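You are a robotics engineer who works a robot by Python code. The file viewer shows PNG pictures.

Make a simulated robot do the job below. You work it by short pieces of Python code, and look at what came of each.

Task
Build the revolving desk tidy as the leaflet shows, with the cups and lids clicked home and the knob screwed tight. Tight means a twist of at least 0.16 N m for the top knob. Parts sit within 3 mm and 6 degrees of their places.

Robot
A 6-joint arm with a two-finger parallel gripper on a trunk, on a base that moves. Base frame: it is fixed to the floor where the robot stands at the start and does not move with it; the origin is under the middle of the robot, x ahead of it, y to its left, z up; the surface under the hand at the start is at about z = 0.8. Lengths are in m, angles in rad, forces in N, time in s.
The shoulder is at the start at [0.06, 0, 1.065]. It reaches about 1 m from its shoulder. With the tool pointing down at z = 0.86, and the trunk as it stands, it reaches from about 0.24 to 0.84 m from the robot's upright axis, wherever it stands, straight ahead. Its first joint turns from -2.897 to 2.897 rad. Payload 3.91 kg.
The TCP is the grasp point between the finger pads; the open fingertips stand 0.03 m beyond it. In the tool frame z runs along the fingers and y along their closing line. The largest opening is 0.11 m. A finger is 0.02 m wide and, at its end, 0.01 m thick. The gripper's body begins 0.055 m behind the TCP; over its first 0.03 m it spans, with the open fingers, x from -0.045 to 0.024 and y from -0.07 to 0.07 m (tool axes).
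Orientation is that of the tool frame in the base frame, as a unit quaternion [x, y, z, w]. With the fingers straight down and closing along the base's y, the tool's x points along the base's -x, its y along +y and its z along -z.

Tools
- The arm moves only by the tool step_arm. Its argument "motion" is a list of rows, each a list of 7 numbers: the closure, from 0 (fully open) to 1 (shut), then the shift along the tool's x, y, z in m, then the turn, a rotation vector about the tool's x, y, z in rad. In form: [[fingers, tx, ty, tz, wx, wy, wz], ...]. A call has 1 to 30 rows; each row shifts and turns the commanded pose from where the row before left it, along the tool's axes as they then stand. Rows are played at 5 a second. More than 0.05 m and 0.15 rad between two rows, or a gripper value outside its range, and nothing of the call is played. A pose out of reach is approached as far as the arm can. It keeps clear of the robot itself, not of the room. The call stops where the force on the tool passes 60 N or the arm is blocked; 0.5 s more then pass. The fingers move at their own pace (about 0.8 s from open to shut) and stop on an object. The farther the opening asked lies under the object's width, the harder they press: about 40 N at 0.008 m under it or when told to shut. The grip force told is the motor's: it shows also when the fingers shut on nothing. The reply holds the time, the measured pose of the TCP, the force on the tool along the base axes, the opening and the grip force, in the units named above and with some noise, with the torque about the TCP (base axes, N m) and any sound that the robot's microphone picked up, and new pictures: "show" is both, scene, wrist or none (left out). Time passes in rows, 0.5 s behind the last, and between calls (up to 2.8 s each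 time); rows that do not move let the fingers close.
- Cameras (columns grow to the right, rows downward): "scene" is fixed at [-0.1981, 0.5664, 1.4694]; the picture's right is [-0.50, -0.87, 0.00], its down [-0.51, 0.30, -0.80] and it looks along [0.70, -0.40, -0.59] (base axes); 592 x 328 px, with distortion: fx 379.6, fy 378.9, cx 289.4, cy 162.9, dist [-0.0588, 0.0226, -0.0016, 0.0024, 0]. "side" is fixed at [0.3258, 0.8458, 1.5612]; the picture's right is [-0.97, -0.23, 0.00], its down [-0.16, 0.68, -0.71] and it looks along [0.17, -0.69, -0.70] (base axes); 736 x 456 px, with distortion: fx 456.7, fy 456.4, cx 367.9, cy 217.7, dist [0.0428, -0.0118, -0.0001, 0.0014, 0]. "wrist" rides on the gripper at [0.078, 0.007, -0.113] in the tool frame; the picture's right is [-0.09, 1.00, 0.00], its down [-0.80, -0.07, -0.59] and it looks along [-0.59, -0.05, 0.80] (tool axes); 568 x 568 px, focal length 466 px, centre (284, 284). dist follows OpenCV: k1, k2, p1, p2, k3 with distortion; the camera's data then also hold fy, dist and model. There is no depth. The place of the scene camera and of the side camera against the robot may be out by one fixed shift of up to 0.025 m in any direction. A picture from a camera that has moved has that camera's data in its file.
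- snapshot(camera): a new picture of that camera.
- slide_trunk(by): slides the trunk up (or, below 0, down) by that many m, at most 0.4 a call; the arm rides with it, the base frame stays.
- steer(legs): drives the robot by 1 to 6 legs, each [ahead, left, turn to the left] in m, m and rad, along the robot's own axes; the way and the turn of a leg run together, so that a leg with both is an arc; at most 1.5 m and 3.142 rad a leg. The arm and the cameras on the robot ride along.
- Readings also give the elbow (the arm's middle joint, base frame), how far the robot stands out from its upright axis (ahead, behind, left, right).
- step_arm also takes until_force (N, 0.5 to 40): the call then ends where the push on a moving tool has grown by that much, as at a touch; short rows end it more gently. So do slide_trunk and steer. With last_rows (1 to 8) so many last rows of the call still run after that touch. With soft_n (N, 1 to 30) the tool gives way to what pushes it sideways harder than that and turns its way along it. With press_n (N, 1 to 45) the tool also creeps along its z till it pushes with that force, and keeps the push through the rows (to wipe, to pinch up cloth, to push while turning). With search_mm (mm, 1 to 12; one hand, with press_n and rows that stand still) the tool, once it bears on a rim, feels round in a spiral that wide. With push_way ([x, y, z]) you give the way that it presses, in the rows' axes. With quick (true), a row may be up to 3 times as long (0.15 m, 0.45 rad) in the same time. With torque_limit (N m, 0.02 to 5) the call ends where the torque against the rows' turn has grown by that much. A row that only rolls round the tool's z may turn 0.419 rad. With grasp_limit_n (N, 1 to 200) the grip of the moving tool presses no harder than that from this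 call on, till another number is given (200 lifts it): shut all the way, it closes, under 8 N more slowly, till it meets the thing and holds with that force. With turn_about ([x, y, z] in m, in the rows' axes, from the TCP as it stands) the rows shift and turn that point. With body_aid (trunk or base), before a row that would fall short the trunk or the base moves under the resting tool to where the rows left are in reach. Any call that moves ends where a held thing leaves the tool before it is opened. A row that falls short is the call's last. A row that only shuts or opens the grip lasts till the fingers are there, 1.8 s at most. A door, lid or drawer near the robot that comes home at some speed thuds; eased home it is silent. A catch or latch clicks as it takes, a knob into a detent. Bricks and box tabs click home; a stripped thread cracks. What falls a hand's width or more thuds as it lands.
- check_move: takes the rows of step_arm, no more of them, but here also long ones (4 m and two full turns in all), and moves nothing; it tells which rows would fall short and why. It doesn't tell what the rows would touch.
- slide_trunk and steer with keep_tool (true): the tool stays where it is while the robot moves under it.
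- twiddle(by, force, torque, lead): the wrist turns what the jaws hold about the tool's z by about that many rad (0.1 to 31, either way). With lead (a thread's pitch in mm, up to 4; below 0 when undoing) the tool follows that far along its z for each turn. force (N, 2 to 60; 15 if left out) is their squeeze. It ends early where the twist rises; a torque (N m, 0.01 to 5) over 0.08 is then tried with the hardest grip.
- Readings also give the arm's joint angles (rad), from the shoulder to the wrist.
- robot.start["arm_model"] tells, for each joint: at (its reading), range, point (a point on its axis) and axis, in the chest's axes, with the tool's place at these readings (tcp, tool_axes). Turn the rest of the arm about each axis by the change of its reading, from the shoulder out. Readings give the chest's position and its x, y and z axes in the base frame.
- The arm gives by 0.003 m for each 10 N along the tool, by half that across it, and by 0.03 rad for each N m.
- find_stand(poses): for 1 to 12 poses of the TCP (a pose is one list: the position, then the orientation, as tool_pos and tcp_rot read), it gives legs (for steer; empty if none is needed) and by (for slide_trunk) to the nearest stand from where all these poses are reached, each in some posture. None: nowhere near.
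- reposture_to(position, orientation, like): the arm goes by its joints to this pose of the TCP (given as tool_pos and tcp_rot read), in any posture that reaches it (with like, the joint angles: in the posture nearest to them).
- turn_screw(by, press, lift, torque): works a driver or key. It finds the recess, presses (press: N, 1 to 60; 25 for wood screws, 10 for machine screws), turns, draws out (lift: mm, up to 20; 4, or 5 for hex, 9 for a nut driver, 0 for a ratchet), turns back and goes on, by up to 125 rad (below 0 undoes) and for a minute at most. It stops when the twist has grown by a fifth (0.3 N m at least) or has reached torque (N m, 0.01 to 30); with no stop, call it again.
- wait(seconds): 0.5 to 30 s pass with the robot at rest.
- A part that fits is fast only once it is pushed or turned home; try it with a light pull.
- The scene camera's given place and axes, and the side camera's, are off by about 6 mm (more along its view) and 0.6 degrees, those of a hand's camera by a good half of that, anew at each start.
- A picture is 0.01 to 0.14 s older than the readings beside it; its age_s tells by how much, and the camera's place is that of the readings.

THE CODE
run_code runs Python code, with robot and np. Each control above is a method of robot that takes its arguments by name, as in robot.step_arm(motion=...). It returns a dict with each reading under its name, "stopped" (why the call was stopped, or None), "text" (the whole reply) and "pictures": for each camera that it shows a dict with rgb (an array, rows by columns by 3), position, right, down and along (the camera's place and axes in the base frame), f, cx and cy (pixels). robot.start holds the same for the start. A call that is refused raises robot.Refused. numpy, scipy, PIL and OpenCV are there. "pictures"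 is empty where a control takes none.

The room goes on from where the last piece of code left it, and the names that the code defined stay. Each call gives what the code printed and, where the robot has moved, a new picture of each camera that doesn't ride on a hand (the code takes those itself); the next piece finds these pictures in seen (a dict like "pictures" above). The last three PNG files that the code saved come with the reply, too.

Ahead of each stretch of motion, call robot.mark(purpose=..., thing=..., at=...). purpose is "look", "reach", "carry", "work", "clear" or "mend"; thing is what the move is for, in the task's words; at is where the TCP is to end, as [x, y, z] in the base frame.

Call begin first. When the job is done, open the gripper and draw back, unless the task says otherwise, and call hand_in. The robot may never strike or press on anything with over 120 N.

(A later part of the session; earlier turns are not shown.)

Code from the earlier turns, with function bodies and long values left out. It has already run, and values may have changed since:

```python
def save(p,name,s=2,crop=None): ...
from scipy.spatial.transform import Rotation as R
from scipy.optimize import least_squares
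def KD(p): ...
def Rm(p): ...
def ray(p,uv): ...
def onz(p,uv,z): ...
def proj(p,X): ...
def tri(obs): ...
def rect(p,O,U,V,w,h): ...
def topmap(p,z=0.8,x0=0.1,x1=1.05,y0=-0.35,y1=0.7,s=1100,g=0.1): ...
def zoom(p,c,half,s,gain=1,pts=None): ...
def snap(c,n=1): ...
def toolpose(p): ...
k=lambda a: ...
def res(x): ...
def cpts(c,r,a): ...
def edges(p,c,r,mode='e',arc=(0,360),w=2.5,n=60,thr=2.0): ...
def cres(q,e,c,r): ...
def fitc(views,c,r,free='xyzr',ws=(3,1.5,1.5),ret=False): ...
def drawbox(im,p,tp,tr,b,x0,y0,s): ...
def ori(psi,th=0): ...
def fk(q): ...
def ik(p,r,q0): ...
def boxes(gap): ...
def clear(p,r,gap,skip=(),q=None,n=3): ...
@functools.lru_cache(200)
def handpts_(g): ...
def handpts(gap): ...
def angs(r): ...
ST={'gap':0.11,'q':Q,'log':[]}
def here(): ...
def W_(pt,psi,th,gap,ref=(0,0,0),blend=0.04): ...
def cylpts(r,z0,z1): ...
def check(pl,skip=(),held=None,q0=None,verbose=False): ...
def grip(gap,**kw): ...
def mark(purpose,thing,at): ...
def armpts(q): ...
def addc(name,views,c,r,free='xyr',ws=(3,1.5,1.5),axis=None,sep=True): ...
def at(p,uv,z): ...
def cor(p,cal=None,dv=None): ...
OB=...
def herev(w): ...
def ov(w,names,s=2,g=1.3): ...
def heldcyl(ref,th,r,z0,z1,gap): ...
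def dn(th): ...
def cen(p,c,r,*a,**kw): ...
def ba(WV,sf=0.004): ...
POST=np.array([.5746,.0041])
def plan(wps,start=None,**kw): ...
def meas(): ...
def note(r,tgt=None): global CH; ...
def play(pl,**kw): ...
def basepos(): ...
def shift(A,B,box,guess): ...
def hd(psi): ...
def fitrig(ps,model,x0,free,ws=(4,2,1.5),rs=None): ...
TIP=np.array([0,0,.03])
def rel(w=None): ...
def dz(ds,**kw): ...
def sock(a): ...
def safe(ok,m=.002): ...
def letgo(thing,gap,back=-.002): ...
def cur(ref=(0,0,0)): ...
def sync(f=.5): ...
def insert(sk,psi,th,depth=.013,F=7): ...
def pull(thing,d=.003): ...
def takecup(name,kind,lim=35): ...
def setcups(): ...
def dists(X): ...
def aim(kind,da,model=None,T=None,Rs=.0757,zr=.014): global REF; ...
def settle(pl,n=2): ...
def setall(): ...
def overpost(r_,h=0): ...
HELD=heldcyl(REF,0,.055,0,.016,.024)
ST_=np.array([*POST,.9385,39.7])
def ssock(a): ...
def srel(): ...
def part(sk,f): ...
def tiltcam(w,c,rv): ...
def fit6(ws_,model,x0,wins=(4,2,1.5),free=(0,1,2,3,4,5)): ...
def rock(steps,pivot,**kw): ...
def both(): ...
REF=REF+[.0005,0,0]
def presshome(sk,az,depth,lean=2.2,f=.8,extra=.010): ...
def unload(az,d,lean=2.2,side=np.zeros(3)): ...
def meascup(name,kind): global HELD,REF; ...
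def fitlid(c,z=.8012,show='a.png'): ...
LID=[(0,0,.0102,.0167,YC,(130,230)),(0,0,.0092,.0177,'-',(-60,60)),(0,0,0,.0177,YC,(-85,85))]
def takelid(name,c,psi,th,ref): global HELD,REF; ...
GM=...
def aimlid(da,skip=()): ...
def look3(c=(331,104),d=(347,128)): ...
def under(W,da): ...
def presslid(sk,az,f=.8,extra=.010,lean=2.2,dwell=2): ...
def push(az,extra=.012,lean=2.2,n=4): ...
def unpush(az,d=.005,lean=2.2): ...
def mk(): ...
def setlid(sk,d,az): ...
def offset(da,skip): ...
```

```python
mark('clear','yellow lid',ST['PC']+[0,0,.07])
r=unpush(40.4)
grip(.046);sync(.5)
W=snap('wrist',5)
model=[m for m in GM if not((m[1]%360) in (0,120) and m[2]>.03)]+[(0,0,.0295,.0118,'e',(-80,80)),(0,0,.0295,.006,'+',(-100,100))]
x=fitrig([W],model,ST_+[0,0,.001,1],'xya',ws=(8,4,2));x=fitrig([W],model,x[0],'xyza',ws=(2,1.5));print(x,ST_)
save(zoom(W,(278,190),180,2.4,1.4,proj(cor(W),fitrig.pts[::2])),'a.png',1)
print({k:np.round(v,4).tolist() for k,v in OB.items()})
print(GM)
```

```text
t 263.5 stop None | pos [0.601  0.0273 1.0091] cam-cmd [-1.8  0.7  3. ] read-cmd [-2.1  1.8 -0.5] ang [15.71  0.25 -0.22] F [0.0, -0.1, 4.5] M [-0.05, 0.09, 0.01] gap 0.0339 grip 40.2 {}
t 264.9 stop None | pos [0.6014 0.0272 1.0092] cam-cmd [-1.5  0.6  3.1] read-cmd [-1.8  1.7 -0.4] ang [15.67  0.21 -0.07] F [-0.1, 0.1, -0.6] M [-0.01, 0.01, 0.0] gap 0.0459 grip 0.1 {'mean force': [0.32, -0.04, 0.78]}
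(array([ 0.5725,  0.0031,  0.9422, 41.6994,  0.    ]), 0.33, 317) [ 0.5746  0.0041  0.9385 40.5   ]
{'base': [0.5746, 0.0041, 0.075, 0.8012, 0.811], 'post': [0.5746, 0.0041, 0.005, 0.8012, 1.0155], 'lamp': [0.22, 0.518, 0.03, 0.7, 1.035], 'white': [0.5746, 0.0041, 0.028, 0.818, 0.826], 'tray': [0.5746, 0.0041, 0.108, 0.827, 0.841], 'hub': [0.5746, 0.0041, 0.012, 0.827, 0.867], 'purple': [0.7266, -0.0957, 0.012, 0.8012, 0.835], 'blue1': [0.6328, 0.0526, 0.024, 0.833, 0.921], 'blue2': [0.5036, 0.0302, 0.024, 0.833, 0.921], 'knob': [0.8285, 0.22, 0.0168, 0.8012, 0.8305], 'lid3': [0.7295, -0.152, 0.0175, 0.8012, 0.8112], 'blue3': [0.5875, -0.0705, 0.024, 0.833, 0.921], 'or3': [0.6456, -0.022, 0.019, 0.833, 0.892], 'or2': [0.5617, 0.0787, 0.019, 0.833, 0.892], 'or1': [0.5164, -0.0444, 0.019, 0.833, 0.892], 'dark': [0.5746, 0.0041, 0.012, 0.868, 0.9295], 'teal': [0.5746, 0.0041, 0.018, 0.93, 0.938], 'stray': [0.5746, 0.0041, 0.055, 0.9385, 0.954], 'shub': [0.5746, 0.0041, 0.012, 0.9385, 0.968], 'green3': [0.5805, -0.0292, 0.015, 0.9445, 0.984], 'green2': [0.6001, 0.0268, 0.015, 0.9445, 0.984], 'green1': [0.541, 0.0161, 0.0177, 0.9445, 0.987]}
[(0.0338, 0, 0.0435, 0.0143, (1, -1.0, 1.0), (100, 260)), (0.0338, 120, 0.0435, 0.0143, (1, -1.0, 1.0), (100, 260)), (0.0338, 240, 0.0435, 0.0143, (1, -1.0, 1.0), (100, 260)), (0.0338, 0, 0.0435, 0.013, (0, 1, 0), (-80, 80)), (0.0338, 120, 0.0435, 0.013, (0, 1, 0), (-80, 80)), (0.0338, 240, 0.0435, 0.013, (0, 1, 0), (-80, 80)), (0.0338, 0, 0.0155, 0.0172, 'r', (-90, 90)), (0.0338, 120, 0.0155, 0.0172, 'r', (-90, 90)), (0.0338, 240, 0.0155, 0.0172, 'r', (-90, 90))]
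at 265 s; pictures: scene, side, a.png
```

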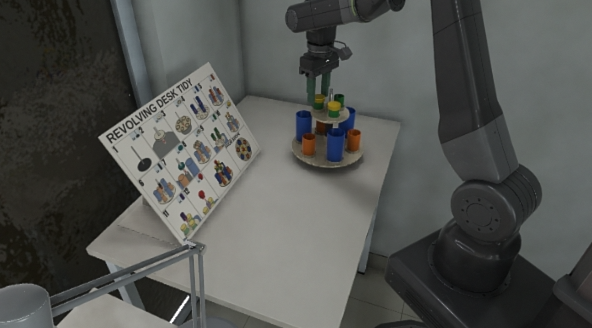

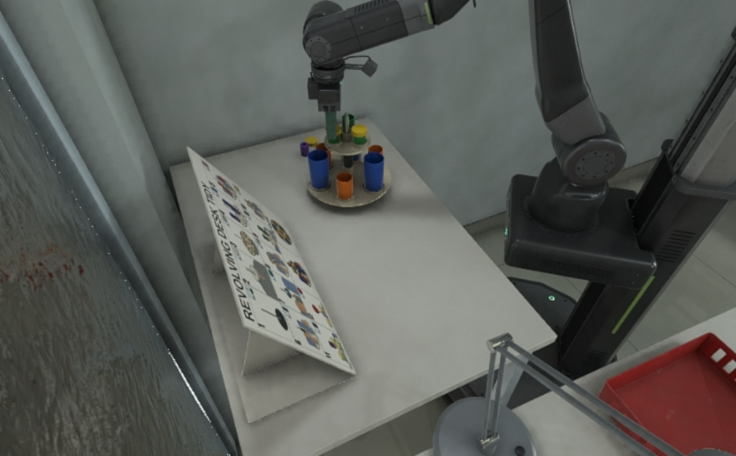

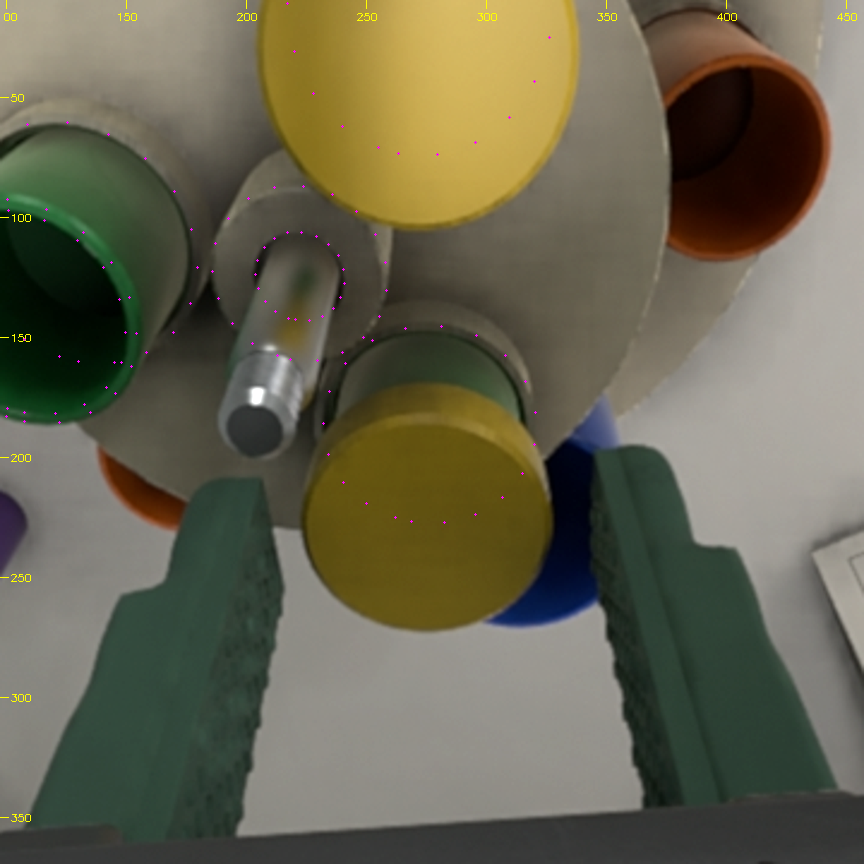

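```python
ST_[3]=41.7
for nm,da in (('green2',0),('green1',120)):
    OB[nm]=[*(np.r_[POST,0]+hd(ST_[3]+da)*.0338)[:2],.0177,.9445,.987]
OB['green3']=[*(np.r_[POST,0]+hd(ST_[3]-120)*.0338)[:2],.015,.9445,.984]
c=np.array([.7295,-.152])
for psi in (-20,-30,-40,-50,-56,-65):
    for th in (0,):
        r_=ori(psi,th);p=np.r_[c,.8032]-r_.apply(TIP);q,e=ik(p,r_,ST['q'])
        print(psi,th,round(e,4),q.round(2),clear(p,r_,.05,('table','lid3'),q,n=4))
```

```text
-20 0 0.0 [ 0.13  1.15  0.    0.83 -0.    1.16  0.22] [(0.0053, 'purple', 'fR2'), (0.0184, 'wall', 'box'), (0.0214, 'wall', 'arm'), (0.049, 'blue3', 'cam')]
-30 0 0.0 [ 0.13  1.15  0.    0.83 -0.    1.16  0.4 ] [(0.0098, 'purple', 'fR2'), (0.0192, 'wall', 'box'), (0.0214, 'wall', 'arm'), (0.0489, 'blue3', 'cam')]
-40 0 0.0 [ 0.13  1.15  0.    0.83 -0.    1.16  0.57] [(0.016, 'purple', 'fR2'), (0.0214, 'wall', 'arm'), (0.0216, 'wall', 'box'), (0.05, 'blue3', 'cam')]
-50 0 0.0 [ 0.13  1.15  0.    0.83 -0.    1.16  0.75] [(0.0214, 'wall', 'arm'), (0.0225, 'purple', 'fR2'), (0.0256, 'wall', 'box'), (0.0564, 'stray', 'cam')]
-56 0 0.0 [ 0.13  1.15  0.    0.83 -0.    1.16  0.85] [(0.0214, 'wall', 'arm'), (0.0244, 'wall', 'box'), (0.0259, 'purple', 'fR2'), (0.0583, 'stray', 'cam')]
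-65 0 0.0 [ 0.13  1.15  0.    0.83 -0.    1.16  1.01] [(0.0211, 'wall', 'box'), (0.0214, 'wall', 'arm'), (0.0299, 'purple', 'fR2'), (0.0606, 'post', 'arm')]
at 265 s; pictures: none, as the robot has not moved
```

```python
t=cur(TIP);psi=-56
pl=settle(plan([W_(t+[0,0,.05],16,0,.046,TIP,blend=.012),W_([.66,-.01,1.04],0,0,.05,TIP,blend=.03),W_([c[0]-.004,c[1]+.008,.96],psi,0,.05,TIP,blend=.05),W_([*c,.817],psi,0,.05,TIP)]),1)
ok=check(pl,skip=('table',));safe(ok,.001)
print(robot.check_move(motion=pl['rows'][:30])['text'][:300])
mark('reach','yellow lid',pl['poses'][-1][0]-[0,0,.0138])
r=play(pl)
w,x,y=fitlid(c)
p,rr=here();print('tip',p+rr.apply(TIP))
```

```text
rows 18 ikerr 0.0000 maxdq 0.09 min|q6| 1.19 qend [ 0.13  1.13  0.    0.83 -0.    1.19  0.85]
   [(0.0069, 'green2', 'fR', 0), (0.0096, 'lid3', 'fL', 16), (0.0168, 'green3', 'fL', 0), (0.0199, 'post', 'fL', 0), (0.0214, 'wall', 'arm', 16), (0.0263, 'purple', 'fR', 15)]
every row is in reach
t 268.8 stop None | pos [ 0.7296 -0.1499  0.8467] cam-cmd [-0.5  2.   0.1] read-cmd [ 0.7  2.4 -1.6] ang [-55.92   0.03   0.11] F [-0.3, -0.4, 0.8] M [0.0, 0.01, 0.01] gap 0.0492 grip 0.0 {}
lid (array([ 0.7277, -0.1518,  0.8012,  0.    ,  0.    ]), 0.22, 170) (array([ 0.7276, -0.1515,  0.8018,  0.    ,  0.    ]), 0.2, 170)
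tip [ 0.7291 -0.1499  0.8171]
at 269 s; pictures: scene, side, a.png
```

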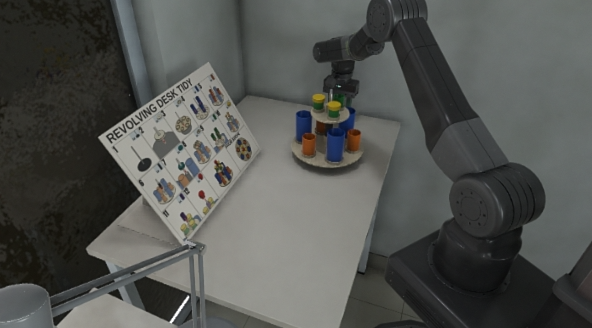

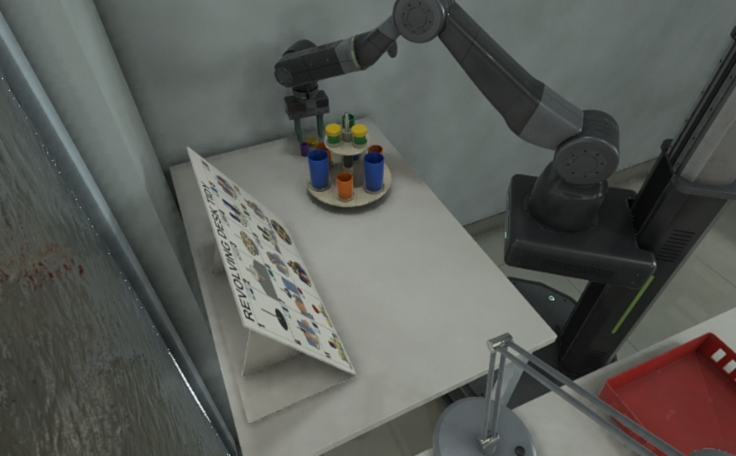

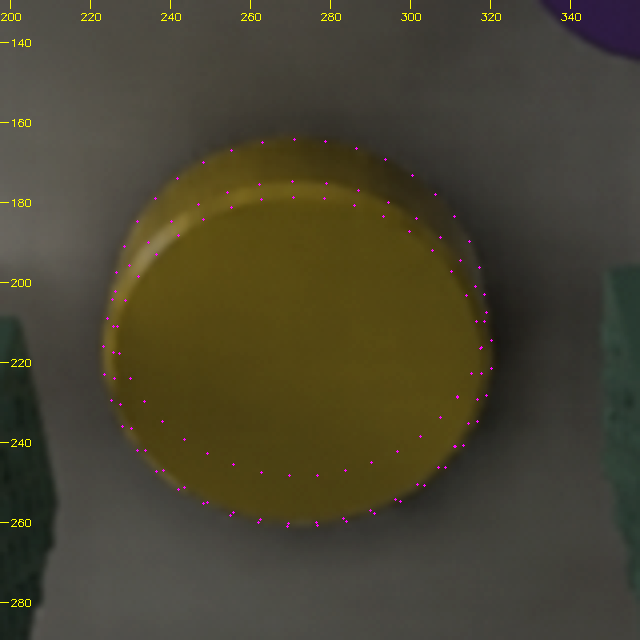

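```python
Wp1=w;save(w['rgb'],'b.png',1)
c=np.array([.7277,-.1513])
takelid('lid3',c,psi,0,TIP)
```

```text
t 270.3 stop None | pos [ 0.7265 -0.1531  0.8314] cam-cmd [-0.7 -1.3 -1.1] read-cmd [-1.7 -2.  -3.3] ang [-55.93   0.03   0.04] F [-0.4, 1.7, 1.4] M [-0.02, 0.02, -0.02] gap 0.0492 grip 0.0 {}
t 271.1 stop None | pos [ 0.7264 -0.153   0.8316] cam-cmd [-0.8 -1.2 -0.9] read-cmd [-1.8 -1.9 -3.1] ang [-55.92   0.     0.07] F [-1.4, -0.3, 2.2] M [-0.01, -0.01, 0.03] gap 0.0341 grip 39.9 {'mean force': [-1.0, 0.21, 2.43]}
lid (array([ 0.7271, -0.1527,  0.8012,  0.    ,  0.    ]), 0.47, 175) (array([ 0.7268, -0.1521,  0.8026,  0.    ,  0.    ]), 0.2, 175)
REF [0.     0.     0.0304]
at 271 s; pictures: scene, side, b.png, c.png
```

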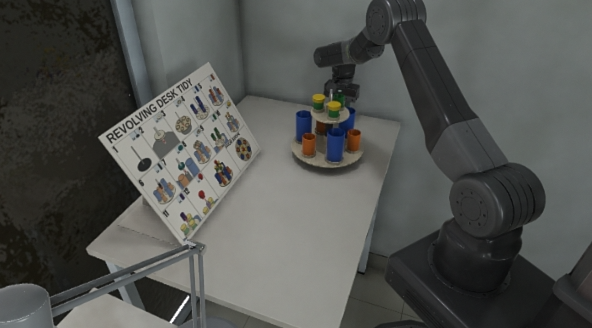

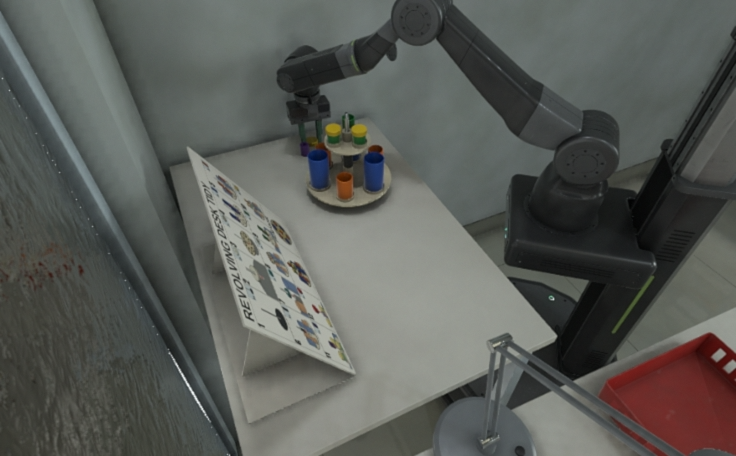

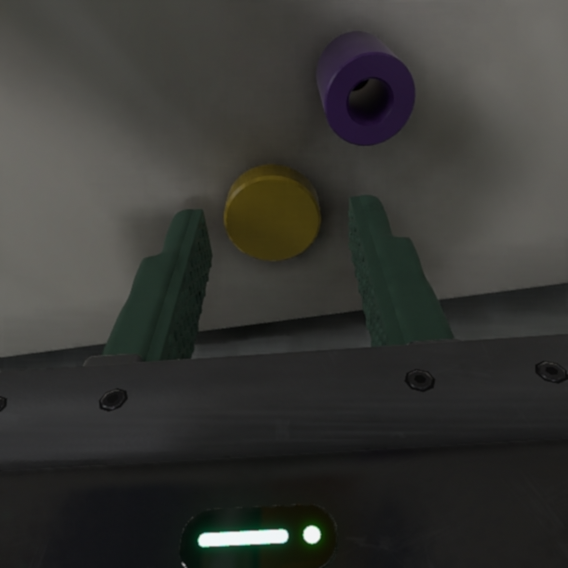

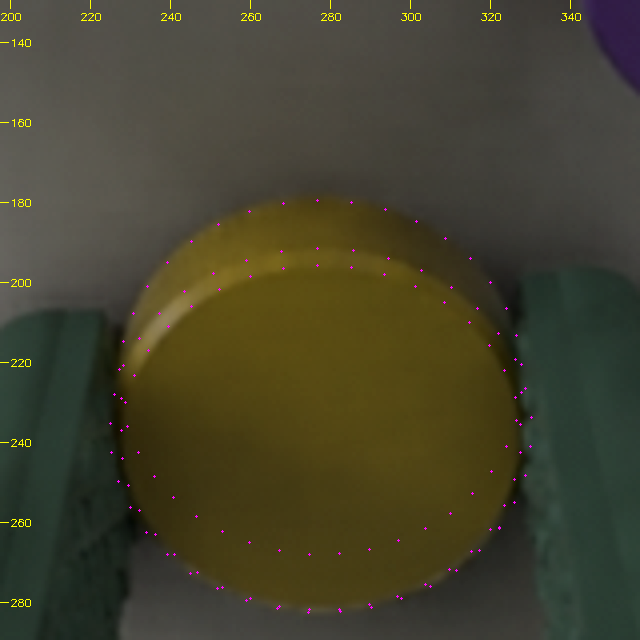

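```python
Wp2=snap('wrist',4)
sk=np.r_[POST,0]+hd(ST_[3]-120)*.0338+[0,0,.9385+.006+.038];print(sk)
b=cur(REF)
pl=settle(plan([W_(b+[0,0,.06],psi,0,.02,REF,blend=.03),W_([.68,-.115,1.035],psi,0,.02,REF,blend=.06),W_(sk+[0,0,.048],psi,0,.02,REF,blend=.015),W_(sk+[0,0,.018],psi,0,.02,REF)]),2)
ok=check(pl,held=HELD,skip=('table',));safe(ok,.003)
mark('carry','yellow lid',sk+[0,0,.024])
r=play(pl)
t=aimlid(-120,skip=(0,120))
```

```text
[ 0.5815 -0.029   0.9825]
rows 14 ikerr 0.0000 maxdq 0.12 min|q6| 1.17 qend [-0.07  0.57  0.    1.32 -0.    1.26  1.05]
   [(0.0111, 'post', 'held', 10), (0.0165, 'green3', 'held', 11), (0.0171, 'green3', 'fR', 11), (0.0173, 'post', 'fR', 10), (0.0202, 'green2', 'fR', 11), (0.0229, 'wall', 'arm', 0)]
t 274.0 stop None | pos [ 0.5808 -0.0275  1.0287] cam-cmd [-0.9  0.9 -1.5] read-cmd [-0.5  2.6 -3.7] ang [-55.92   0.    -0.01] F [0.8, 0.4, 0.1] M [0.01, -0.03, 0.0] gap 0.0341 grip 39.5 {'mean force': [0.34, -0.21, -0.37]}
tray (array([ 0.5739,  0.0032,  0.9388, 39.4906,  0.    ]), 0.4, 235) 
rim by tray [ 0.5794 -0.0301  0.9823] rim itself (array([ 0.5797, -0.0298,  0.9823,  0.013 ]), 0.33, 33) lid [ 0.5806 -0.0281  0.999 ] off mm [ -0.9  -1.7 -16.7] | chain [ -1.8  -0.8 -18.2]
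at 274 s; pictures: scene, side, b.png
```

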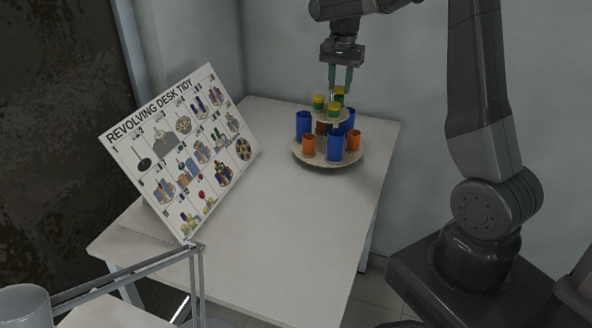

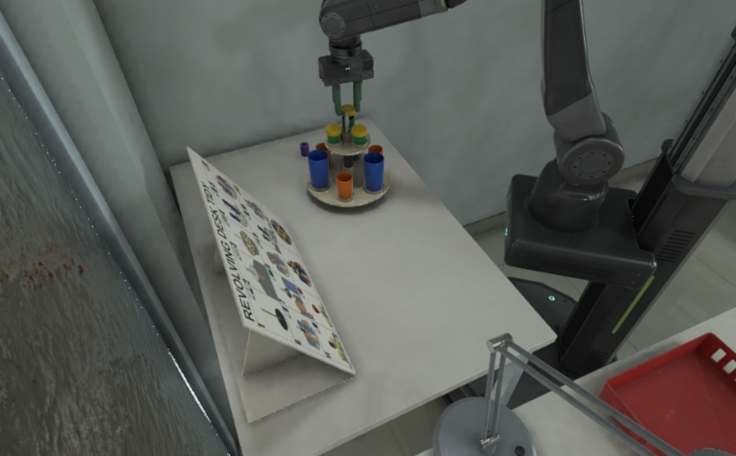

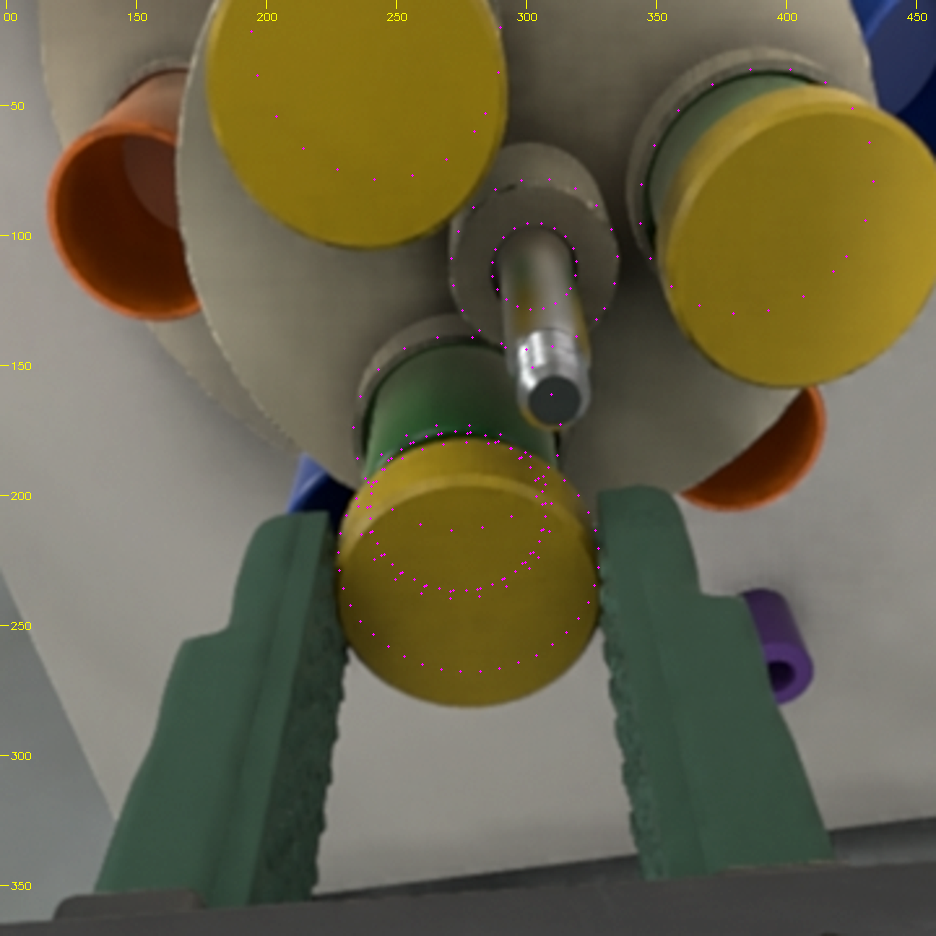

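```python
ST_[3]=40.
r=setlid(sk+[0,0,.001],[-.0009,-.0016],-80)
d=offset(-120,(0,120,240))
```

```text
t 275.7 stop None | pos [ 0.5807 -0.0315  1.0148] cam-cmd [ 1.6 -1.   1.5] read-cmd [ 0.3 -2.2  0.7] ang [-55.87  -0.07  -0.09] F [-0.1, -0.6, 0.2] M [-0.02, 0.02, 0.01] gap 0.0341 grip 39.9 {}
tray (array([ 0.5742,  0.005 ,  0.939 , 40.2662,  0.    ]), 0.3, 237) rim [ 0.5802 -0.0282  0.9825] lid [ 0.5813 -0.0307  0.9844] off mm [-1.1  2.5 -2. ]
at 276 s; pictures: scene, side, a.png
```

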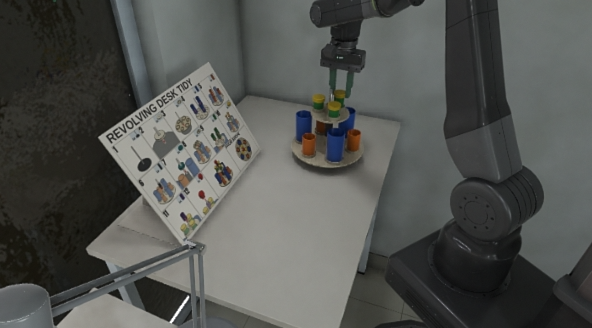

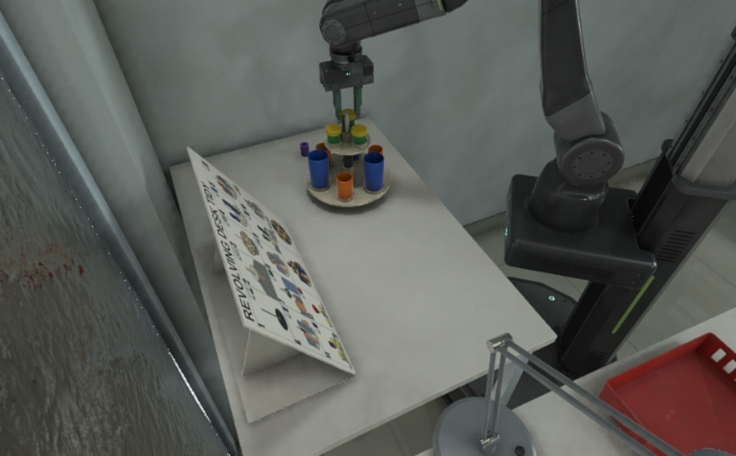

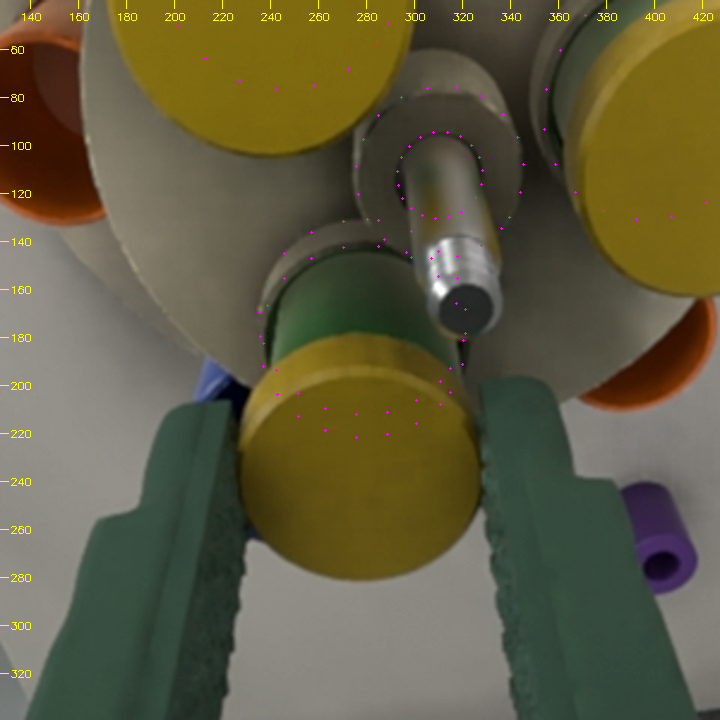

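```python
r=dz([[-.0007,.0016,-.0003],[0,0,-.0009]],until_force=5)
d=offset(-120,(0,120,240))
```

```text
t 276.4 stop None | pos [ 0.5814 -0.0306  1.0138] cam-cmd [ 2.7 -1.6  2.2] read-cmd [ 2.2 -3.1  0.5] ang [-55.85  -0.1   -0.06] F [-0.2, -0.9, 3.7] M [0.06, 0.08, 0.01] gap 0.0341 grip 39.4 {}
tray (array([ 0.5747,  0.004 ,  0.9388, 40.3569,  0.    ]), 0.34, 220) rim [ 0.5808 -0.0292  0.9823] lid [ 0.5816 -0.0297  0.9839] off mm [-0.8  0.5 -1.6]
at 276 s; pictures: scene, side, a.png
```

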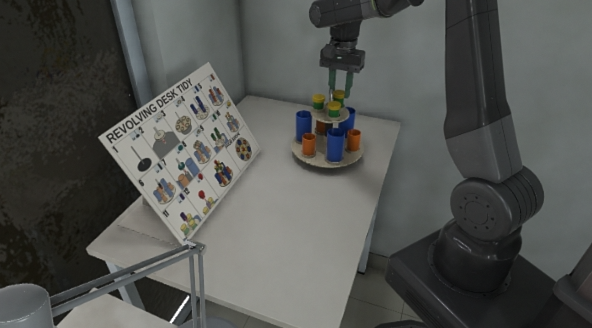

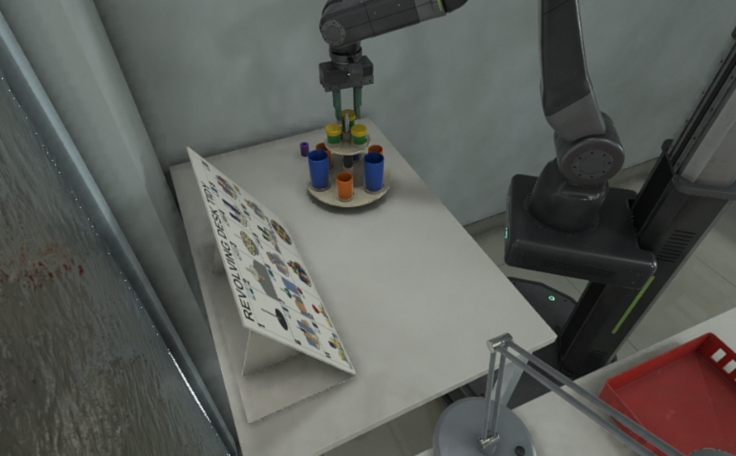

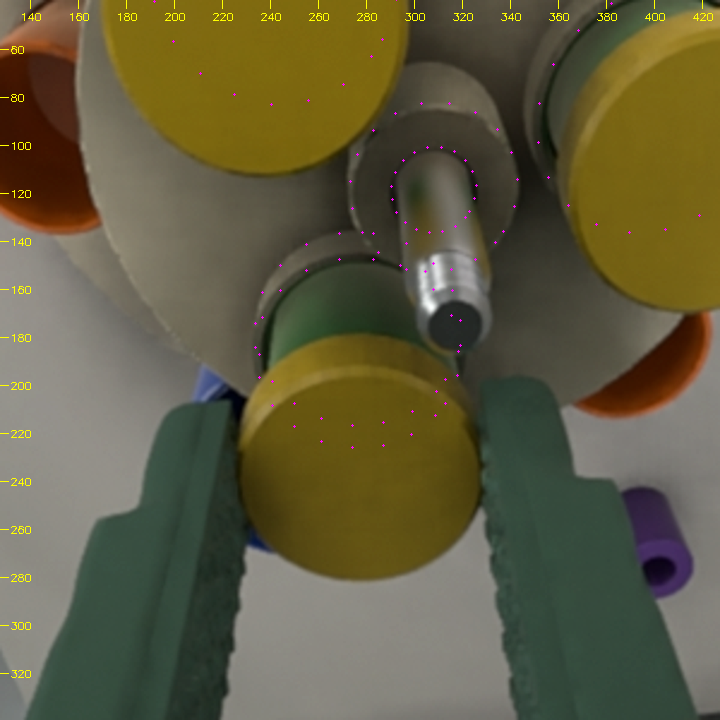

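```python
r=dz([[-.0005,.0005,.0005],[0,0,0]])
d=offset(-120,(0,120,240))
```

```text
t 276.9 stop None | pos [ 0.5798 -0.0292  1.0138] cam-cmd [ 1.9 -1.6  1.3] read-cmd [ 0.8 -1.3  0.2] ang [-55.95   0.03  -0.02] F [-0.5, -1.3, 2.6] M [0.03, 0.02, -0.01] gap 0.0341 grip 39.9 {}
tray (array([ 0.5735,  0.0037,  0.941 , 41.4884,  0.    ]), 0.4, 184) rim [ 0.5803 -0.0295  0.9845] lid [ 0.5803 -0.0292  0.9835] off mm [-0.1 -0.3  1. ]
at 277 s; pictures: scene, side, a.png
```

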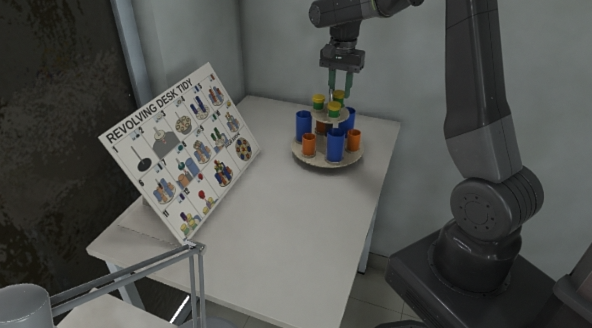

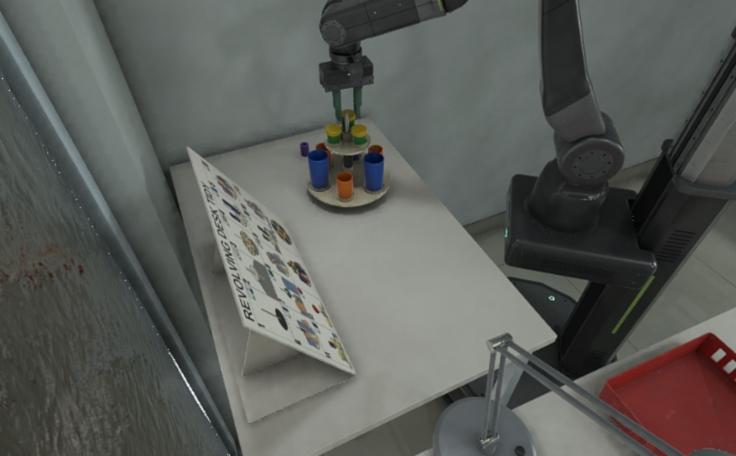

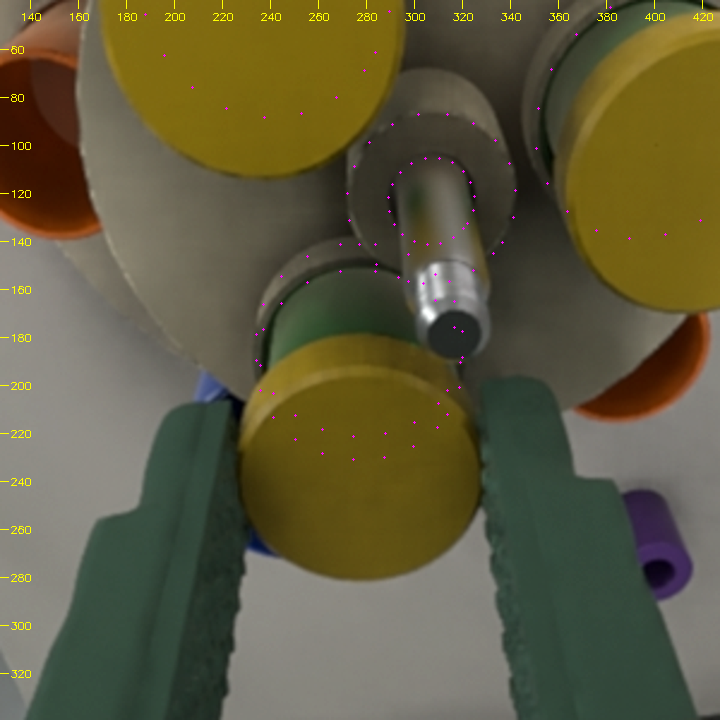

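```python
r=push(-79.5,.013,n=5)
W=snap('wrist',5);save(zoom(W,(278,190),150,2.4,1.4),'a.png',1)
```

```text
t 278.3 stop None | pos [ 0.5819 -0.0329  1.0062] cam-cmd [ 2.4 -2.4  7.5] read-cmd [ 3.5 -3.7  4.9] ang [-56.3   -1.58   1.14] F [0.7, -2.1, 14.9] M [-0.19, -0.11, -0.02] gap 0.0341 grip 39.9 {}
lid foot [ 0.5816 -0.0317  0.9758]
at 278 s; pictures: scene, side, a.png
```

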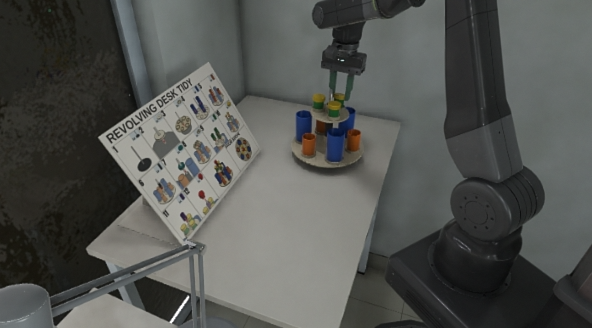

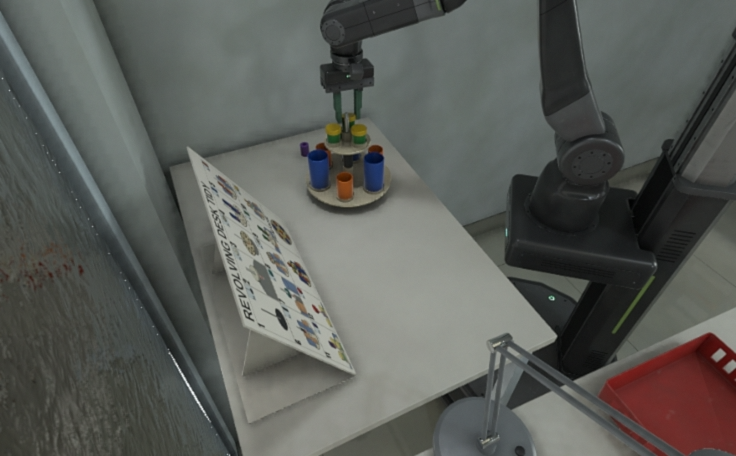

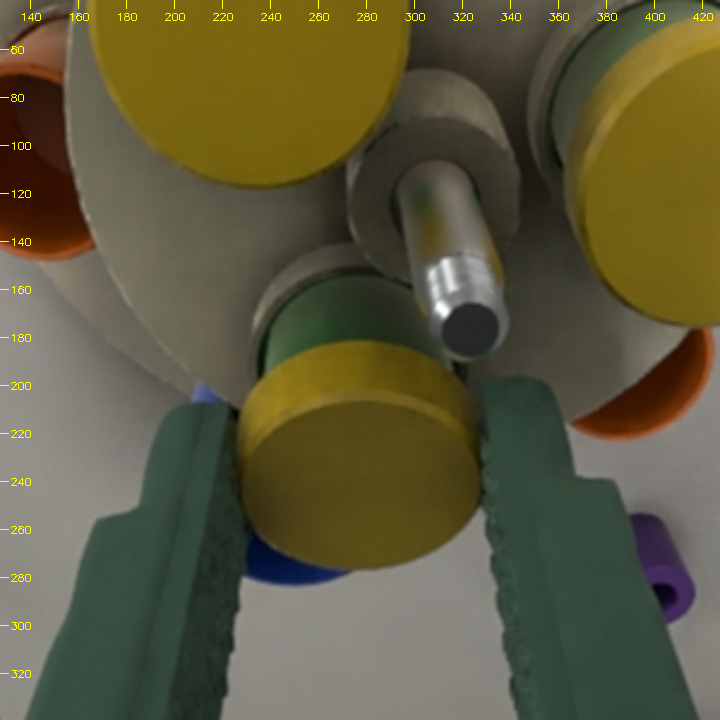

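```python
print(LID)
W=snap('wrist',8);S=snap('scene',10);D=snap('side',10)
save(zoom(W,(278,200),90,5,1.6),'a.png',1)
save(np.hstack([zoom(S,(336,98),22,13,1.3),zoom(D,(349,122),22,13,1.3)]),'b.png',1)
```

```text
[(0, 0, 0.0102, 0.0167, (-1, -1, 2.0), (130, 230)), (0, 0, 0.0092, 0.0177, '-', (-60, 60)), (0, 0, 0, 0.0177, (-1, -1, 2.0), (-85, 85))]
at 278 s; pictures: a.png, b.png
```

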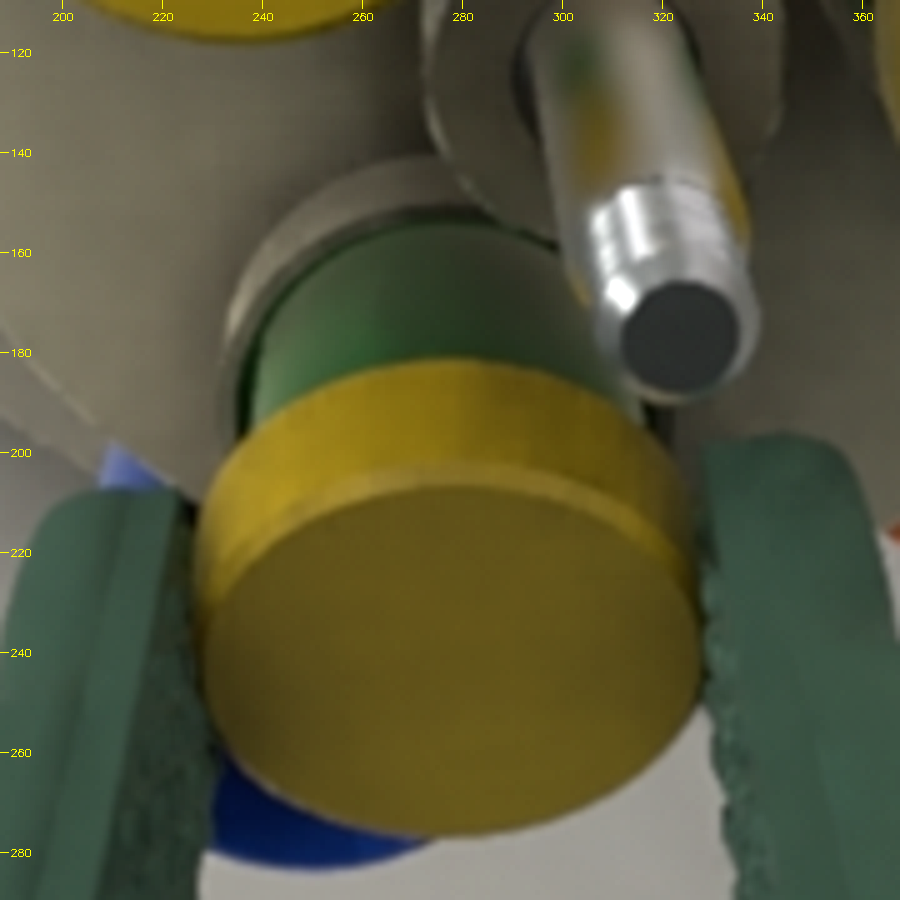

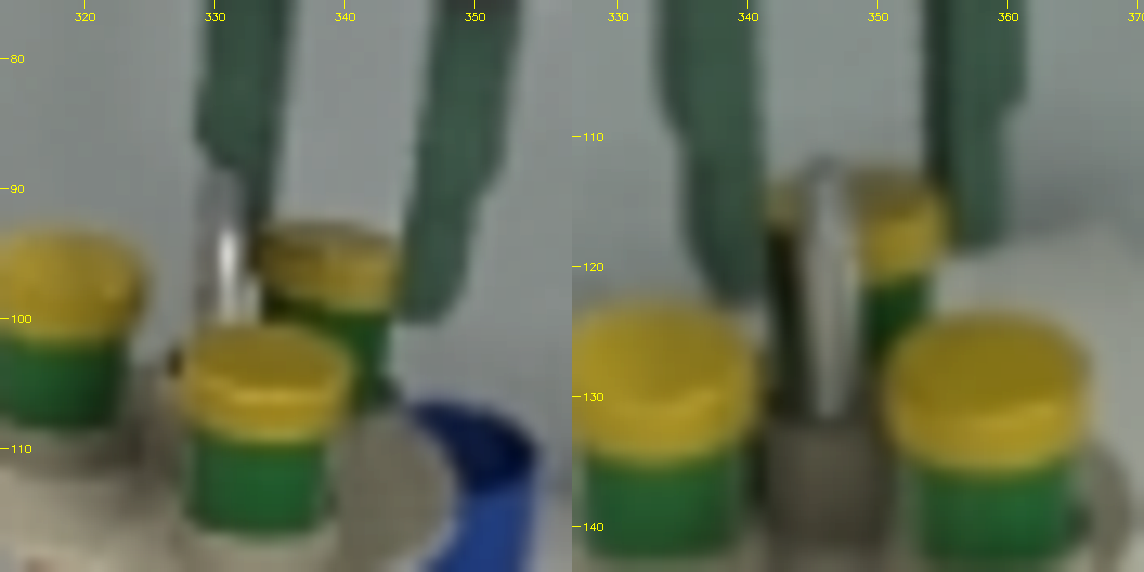

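```python
def vcam(q,c,rot):
    """camera expressed in a body frame (origin c, rotation rot)"""
    v=dict(q);v['position']=rot.inv().apply(np.array(q['position'])-c)
    for k in ('right','down','along'):v[k]=rot.inv().apply(q[k])
    return v
def fittilt(W,model,c,rv,axes,ws=(6,3,2,1.5),free=(0,1,2)):
    q=cor(W);x=np.r_[c,rv].astype(float);idx=list(free)+list(range(3,len(x)))
    def V(x):return vcam(q,x[:3],R.from_rotvec(np.radians(x[3:]@np.array(axes))))
    C=lambda m:hd(m[1])*m[0]+[0,0,m[2]]
    for w in ws:
        v=V(x);E=[(m,edges(v,C(m),m[3],*m[4:],w=w,thr=1.2)) for m in model];E=[e for e in E if len(e[1])>5]
        def f(y):
            z=x.copy();z[idx]=y;v=V(z);return np.concatenate([cres(v,e,C(m),m[3]) for m,e in E])
        s=least_squares(f,x[idx],loss='cauchy',f_scale=.5,x_scale=np.r_[[1e-3]*3,[1]*(len(x)-3)][idx]);x[idx]=s.x
    fittilt.uv=proj(V(x),np.vstack([cpts(C(m),m[3],np.linspace(0,6.28,50)) for m in model]))
    return x,round(float(np.median(abs(s.fun))),2),len(s.fun)
p,rr=here();ax=rr.apply([0,1,0])
x=fittilt(W,LID,p+rr.apply(REF)+[0,0,.001],[12],[ax]);print(x,'in tool',rr.inv().apply(x[0][:3]-p));uv=fittilt.uv
x0=fittilt(Wp2,LID,[.727,-.1524,.802],[0],[ax]);p2,r2=toolpose(Wp2);print('at pick',x0,r2.inv().apply(x0[0][:3]-p2))
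print(p,angs(rr))
save(zoom(W,(278,200),90,5,1.6,uv),'a.png',1)
```

```text
(array([ 0.5794, -0.0288,  0.9797, 16.5008]), 0.2, 163) in tool [ 0.003  -0.0002  0.0275]
at pick (array([ 0.7266, -0.1518,  0.8031,  0.639 ]), 0.2, 174) [0.0007 0.0001 0.0292]
[ 0.5813 -0.0321  1.0071] (np.float64(-56.304904545313995), np.float64(-1.5756188586694717), np.float64(1.1369025947646356))
at 278 s; pictures: a.png
```

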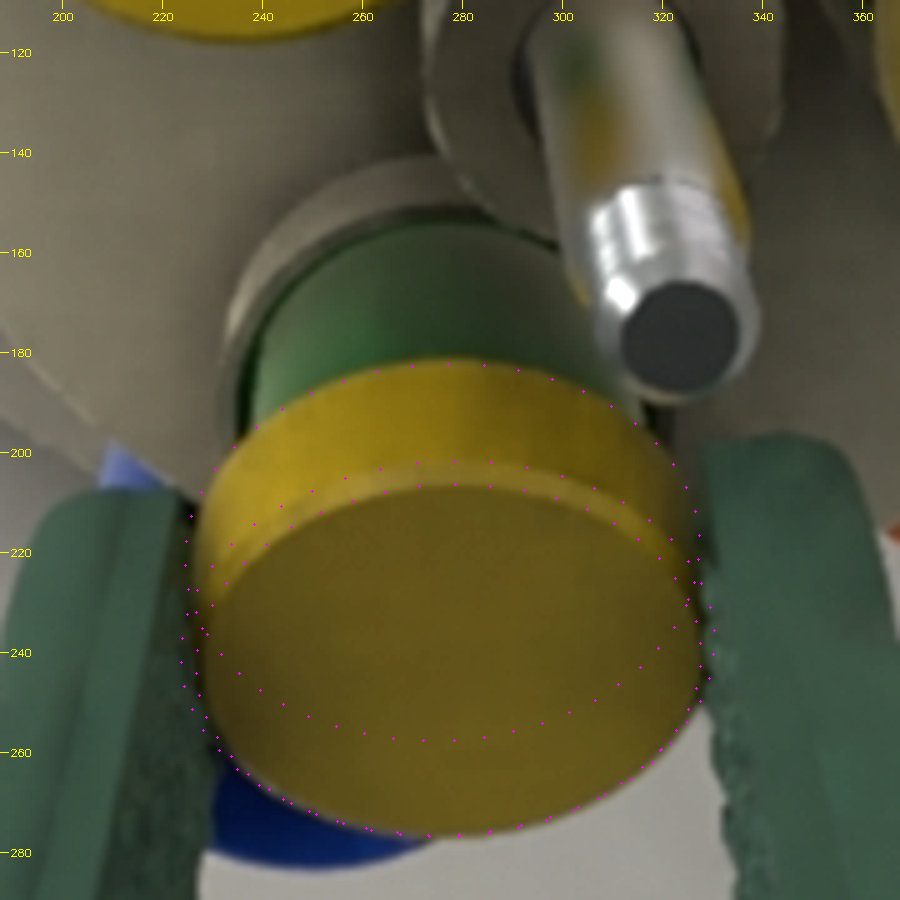

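```python
PV=np.array([.0173,0,.025]);REF3=np.array([.0025,0,.0288])
for th in (12,15):
    r_=ori(-56,th)
    for g,z in ((.0341,.985),(.0341,.974),(.046,.975)):
        p_=np.r_[sk[:2],z]-r_.apply(REF3);q,e=ik(p_,r_,ST['q']);print(th,g,clear(p_,r_,g,('table',),q,n=4))
pv=cur(PV);print('pivot chain',pv,'actual',meas()+rr.apply(PV))
a=angs(ST['RC']);print(a)
pl=settle(plan([W_(pv+[.0008,-.0008,.0065],-56,a[1]+1,.02,PV,blend=0),W_(pv+[.0008,-.0008,.008],-56,6,.02,PV,blend=0),W_(pv+[.0008,-.0008,.0105],-56,14,.02,PV)],v=.006,w=.08),1)
print(len(pl['rows']),[np.round(p_+r_.apply(PV),4) for p_,r_,g in pl['poses']])
mark('mend','yellow lid',pl['poses'][-1][0])
r=play(pl)
W=snap('wrist',8);S=snap('scene',10);D=snap('side',10)
p,rr=here();ax=rr.apply([0,1,0])
x=fittilt(W,LID,p+rr.apply(REF3),[1],[ax]);print(x,'in tool',rr.inv().apply(x[0][:3]-p))
save(zoom(W,(278,200),90,5,1.6,fittilt.uv),'a.png',1)
save(np.hstack([zoom(S,(336,98),22,13,1.3),zoom(D,(349,122),22,13,1.3)]),'b.png',1)
```

```text
12 0.0341 [(0.002, 'green3', 'fL'), (0.012, 'post', 'fR2'), (0.0164, 'green2', 'fR'), (0.0194, 'shub', 'fR')]
12 0.0341 [(0.002, 'green3', 'fL'), (0.0099, 'post', 'fR2'), (0.0135, 'shub', 'fR'), (0.0145, 'green2', 'fR')]
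12 0.046 [(0.008, 'green3', 'fL'), (0.0116, 'green2', 'fR'), (0.0126, 'post', 'fR2'), (0.0153, 'shub', 'fR')]
15 0.0341 [(0.002, 'green3', 'fR'), (0.0104, 'post', 'fR2'), (0.016, 'green2', 'fR'), (0.0192, 'shub', 'fR')]
15 0.0341 [(0.002, 'green3', 'fR'), (0.0076, 'post', 'fR2'), (0.0135, 'shub', 'fR'), (0.0137, 'green2', 'fR')]
15 0.046 [(0.008, 'green3', 'fR'), (0.0108, 'green2', 'fR'), (0.0109, 'post', 'fR2'), (0.0154, 'shub', 'fR')]
pivot chain [ 0.569  -0.0145  0.9752] actual [ 0.5723 -0.0177  0.9817]
(np.float64(-56.01544499361413), np.float64(-2.017926016966655), np.float64(0.8770666588292678))
8 [array([ 0.5693, -0.0146,  0.977 ]), array([ 0.5701, -0.0151,  0.9815]), array([ 0.57  , -0.0151,  0.9825]), array([ 0.5699, -0.0152,  0.9835]), array([ 0.5699, -0.0152,  0.9847]), array([ 0.5699, -0.0152,  0.9854]), array([ 0.5698, -0.0153,  0.9857]), array([ 0.5698, -0.0153,  0.9857])]
t 280.0 stop None | pos [ 0.5769 -0.026   1.015 ] cam-cmd [ 1.5 -1.7  1.3] read-cmd [ 0.6 -1.6 -0.4] ang [-56.21  14.23   0.06] F [-0.1, 0.5, 0.5] M [0.01, 0.0, 0.0] gap 0.034 grip 39.7 {}
(array([ 0.5796, -0.0292,  0.9879,  0.3122]), 0.36, 140) in tool [0.0029 0.     0.0277]
at 280 s; pictures: scene, side, a.png, b.png
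```

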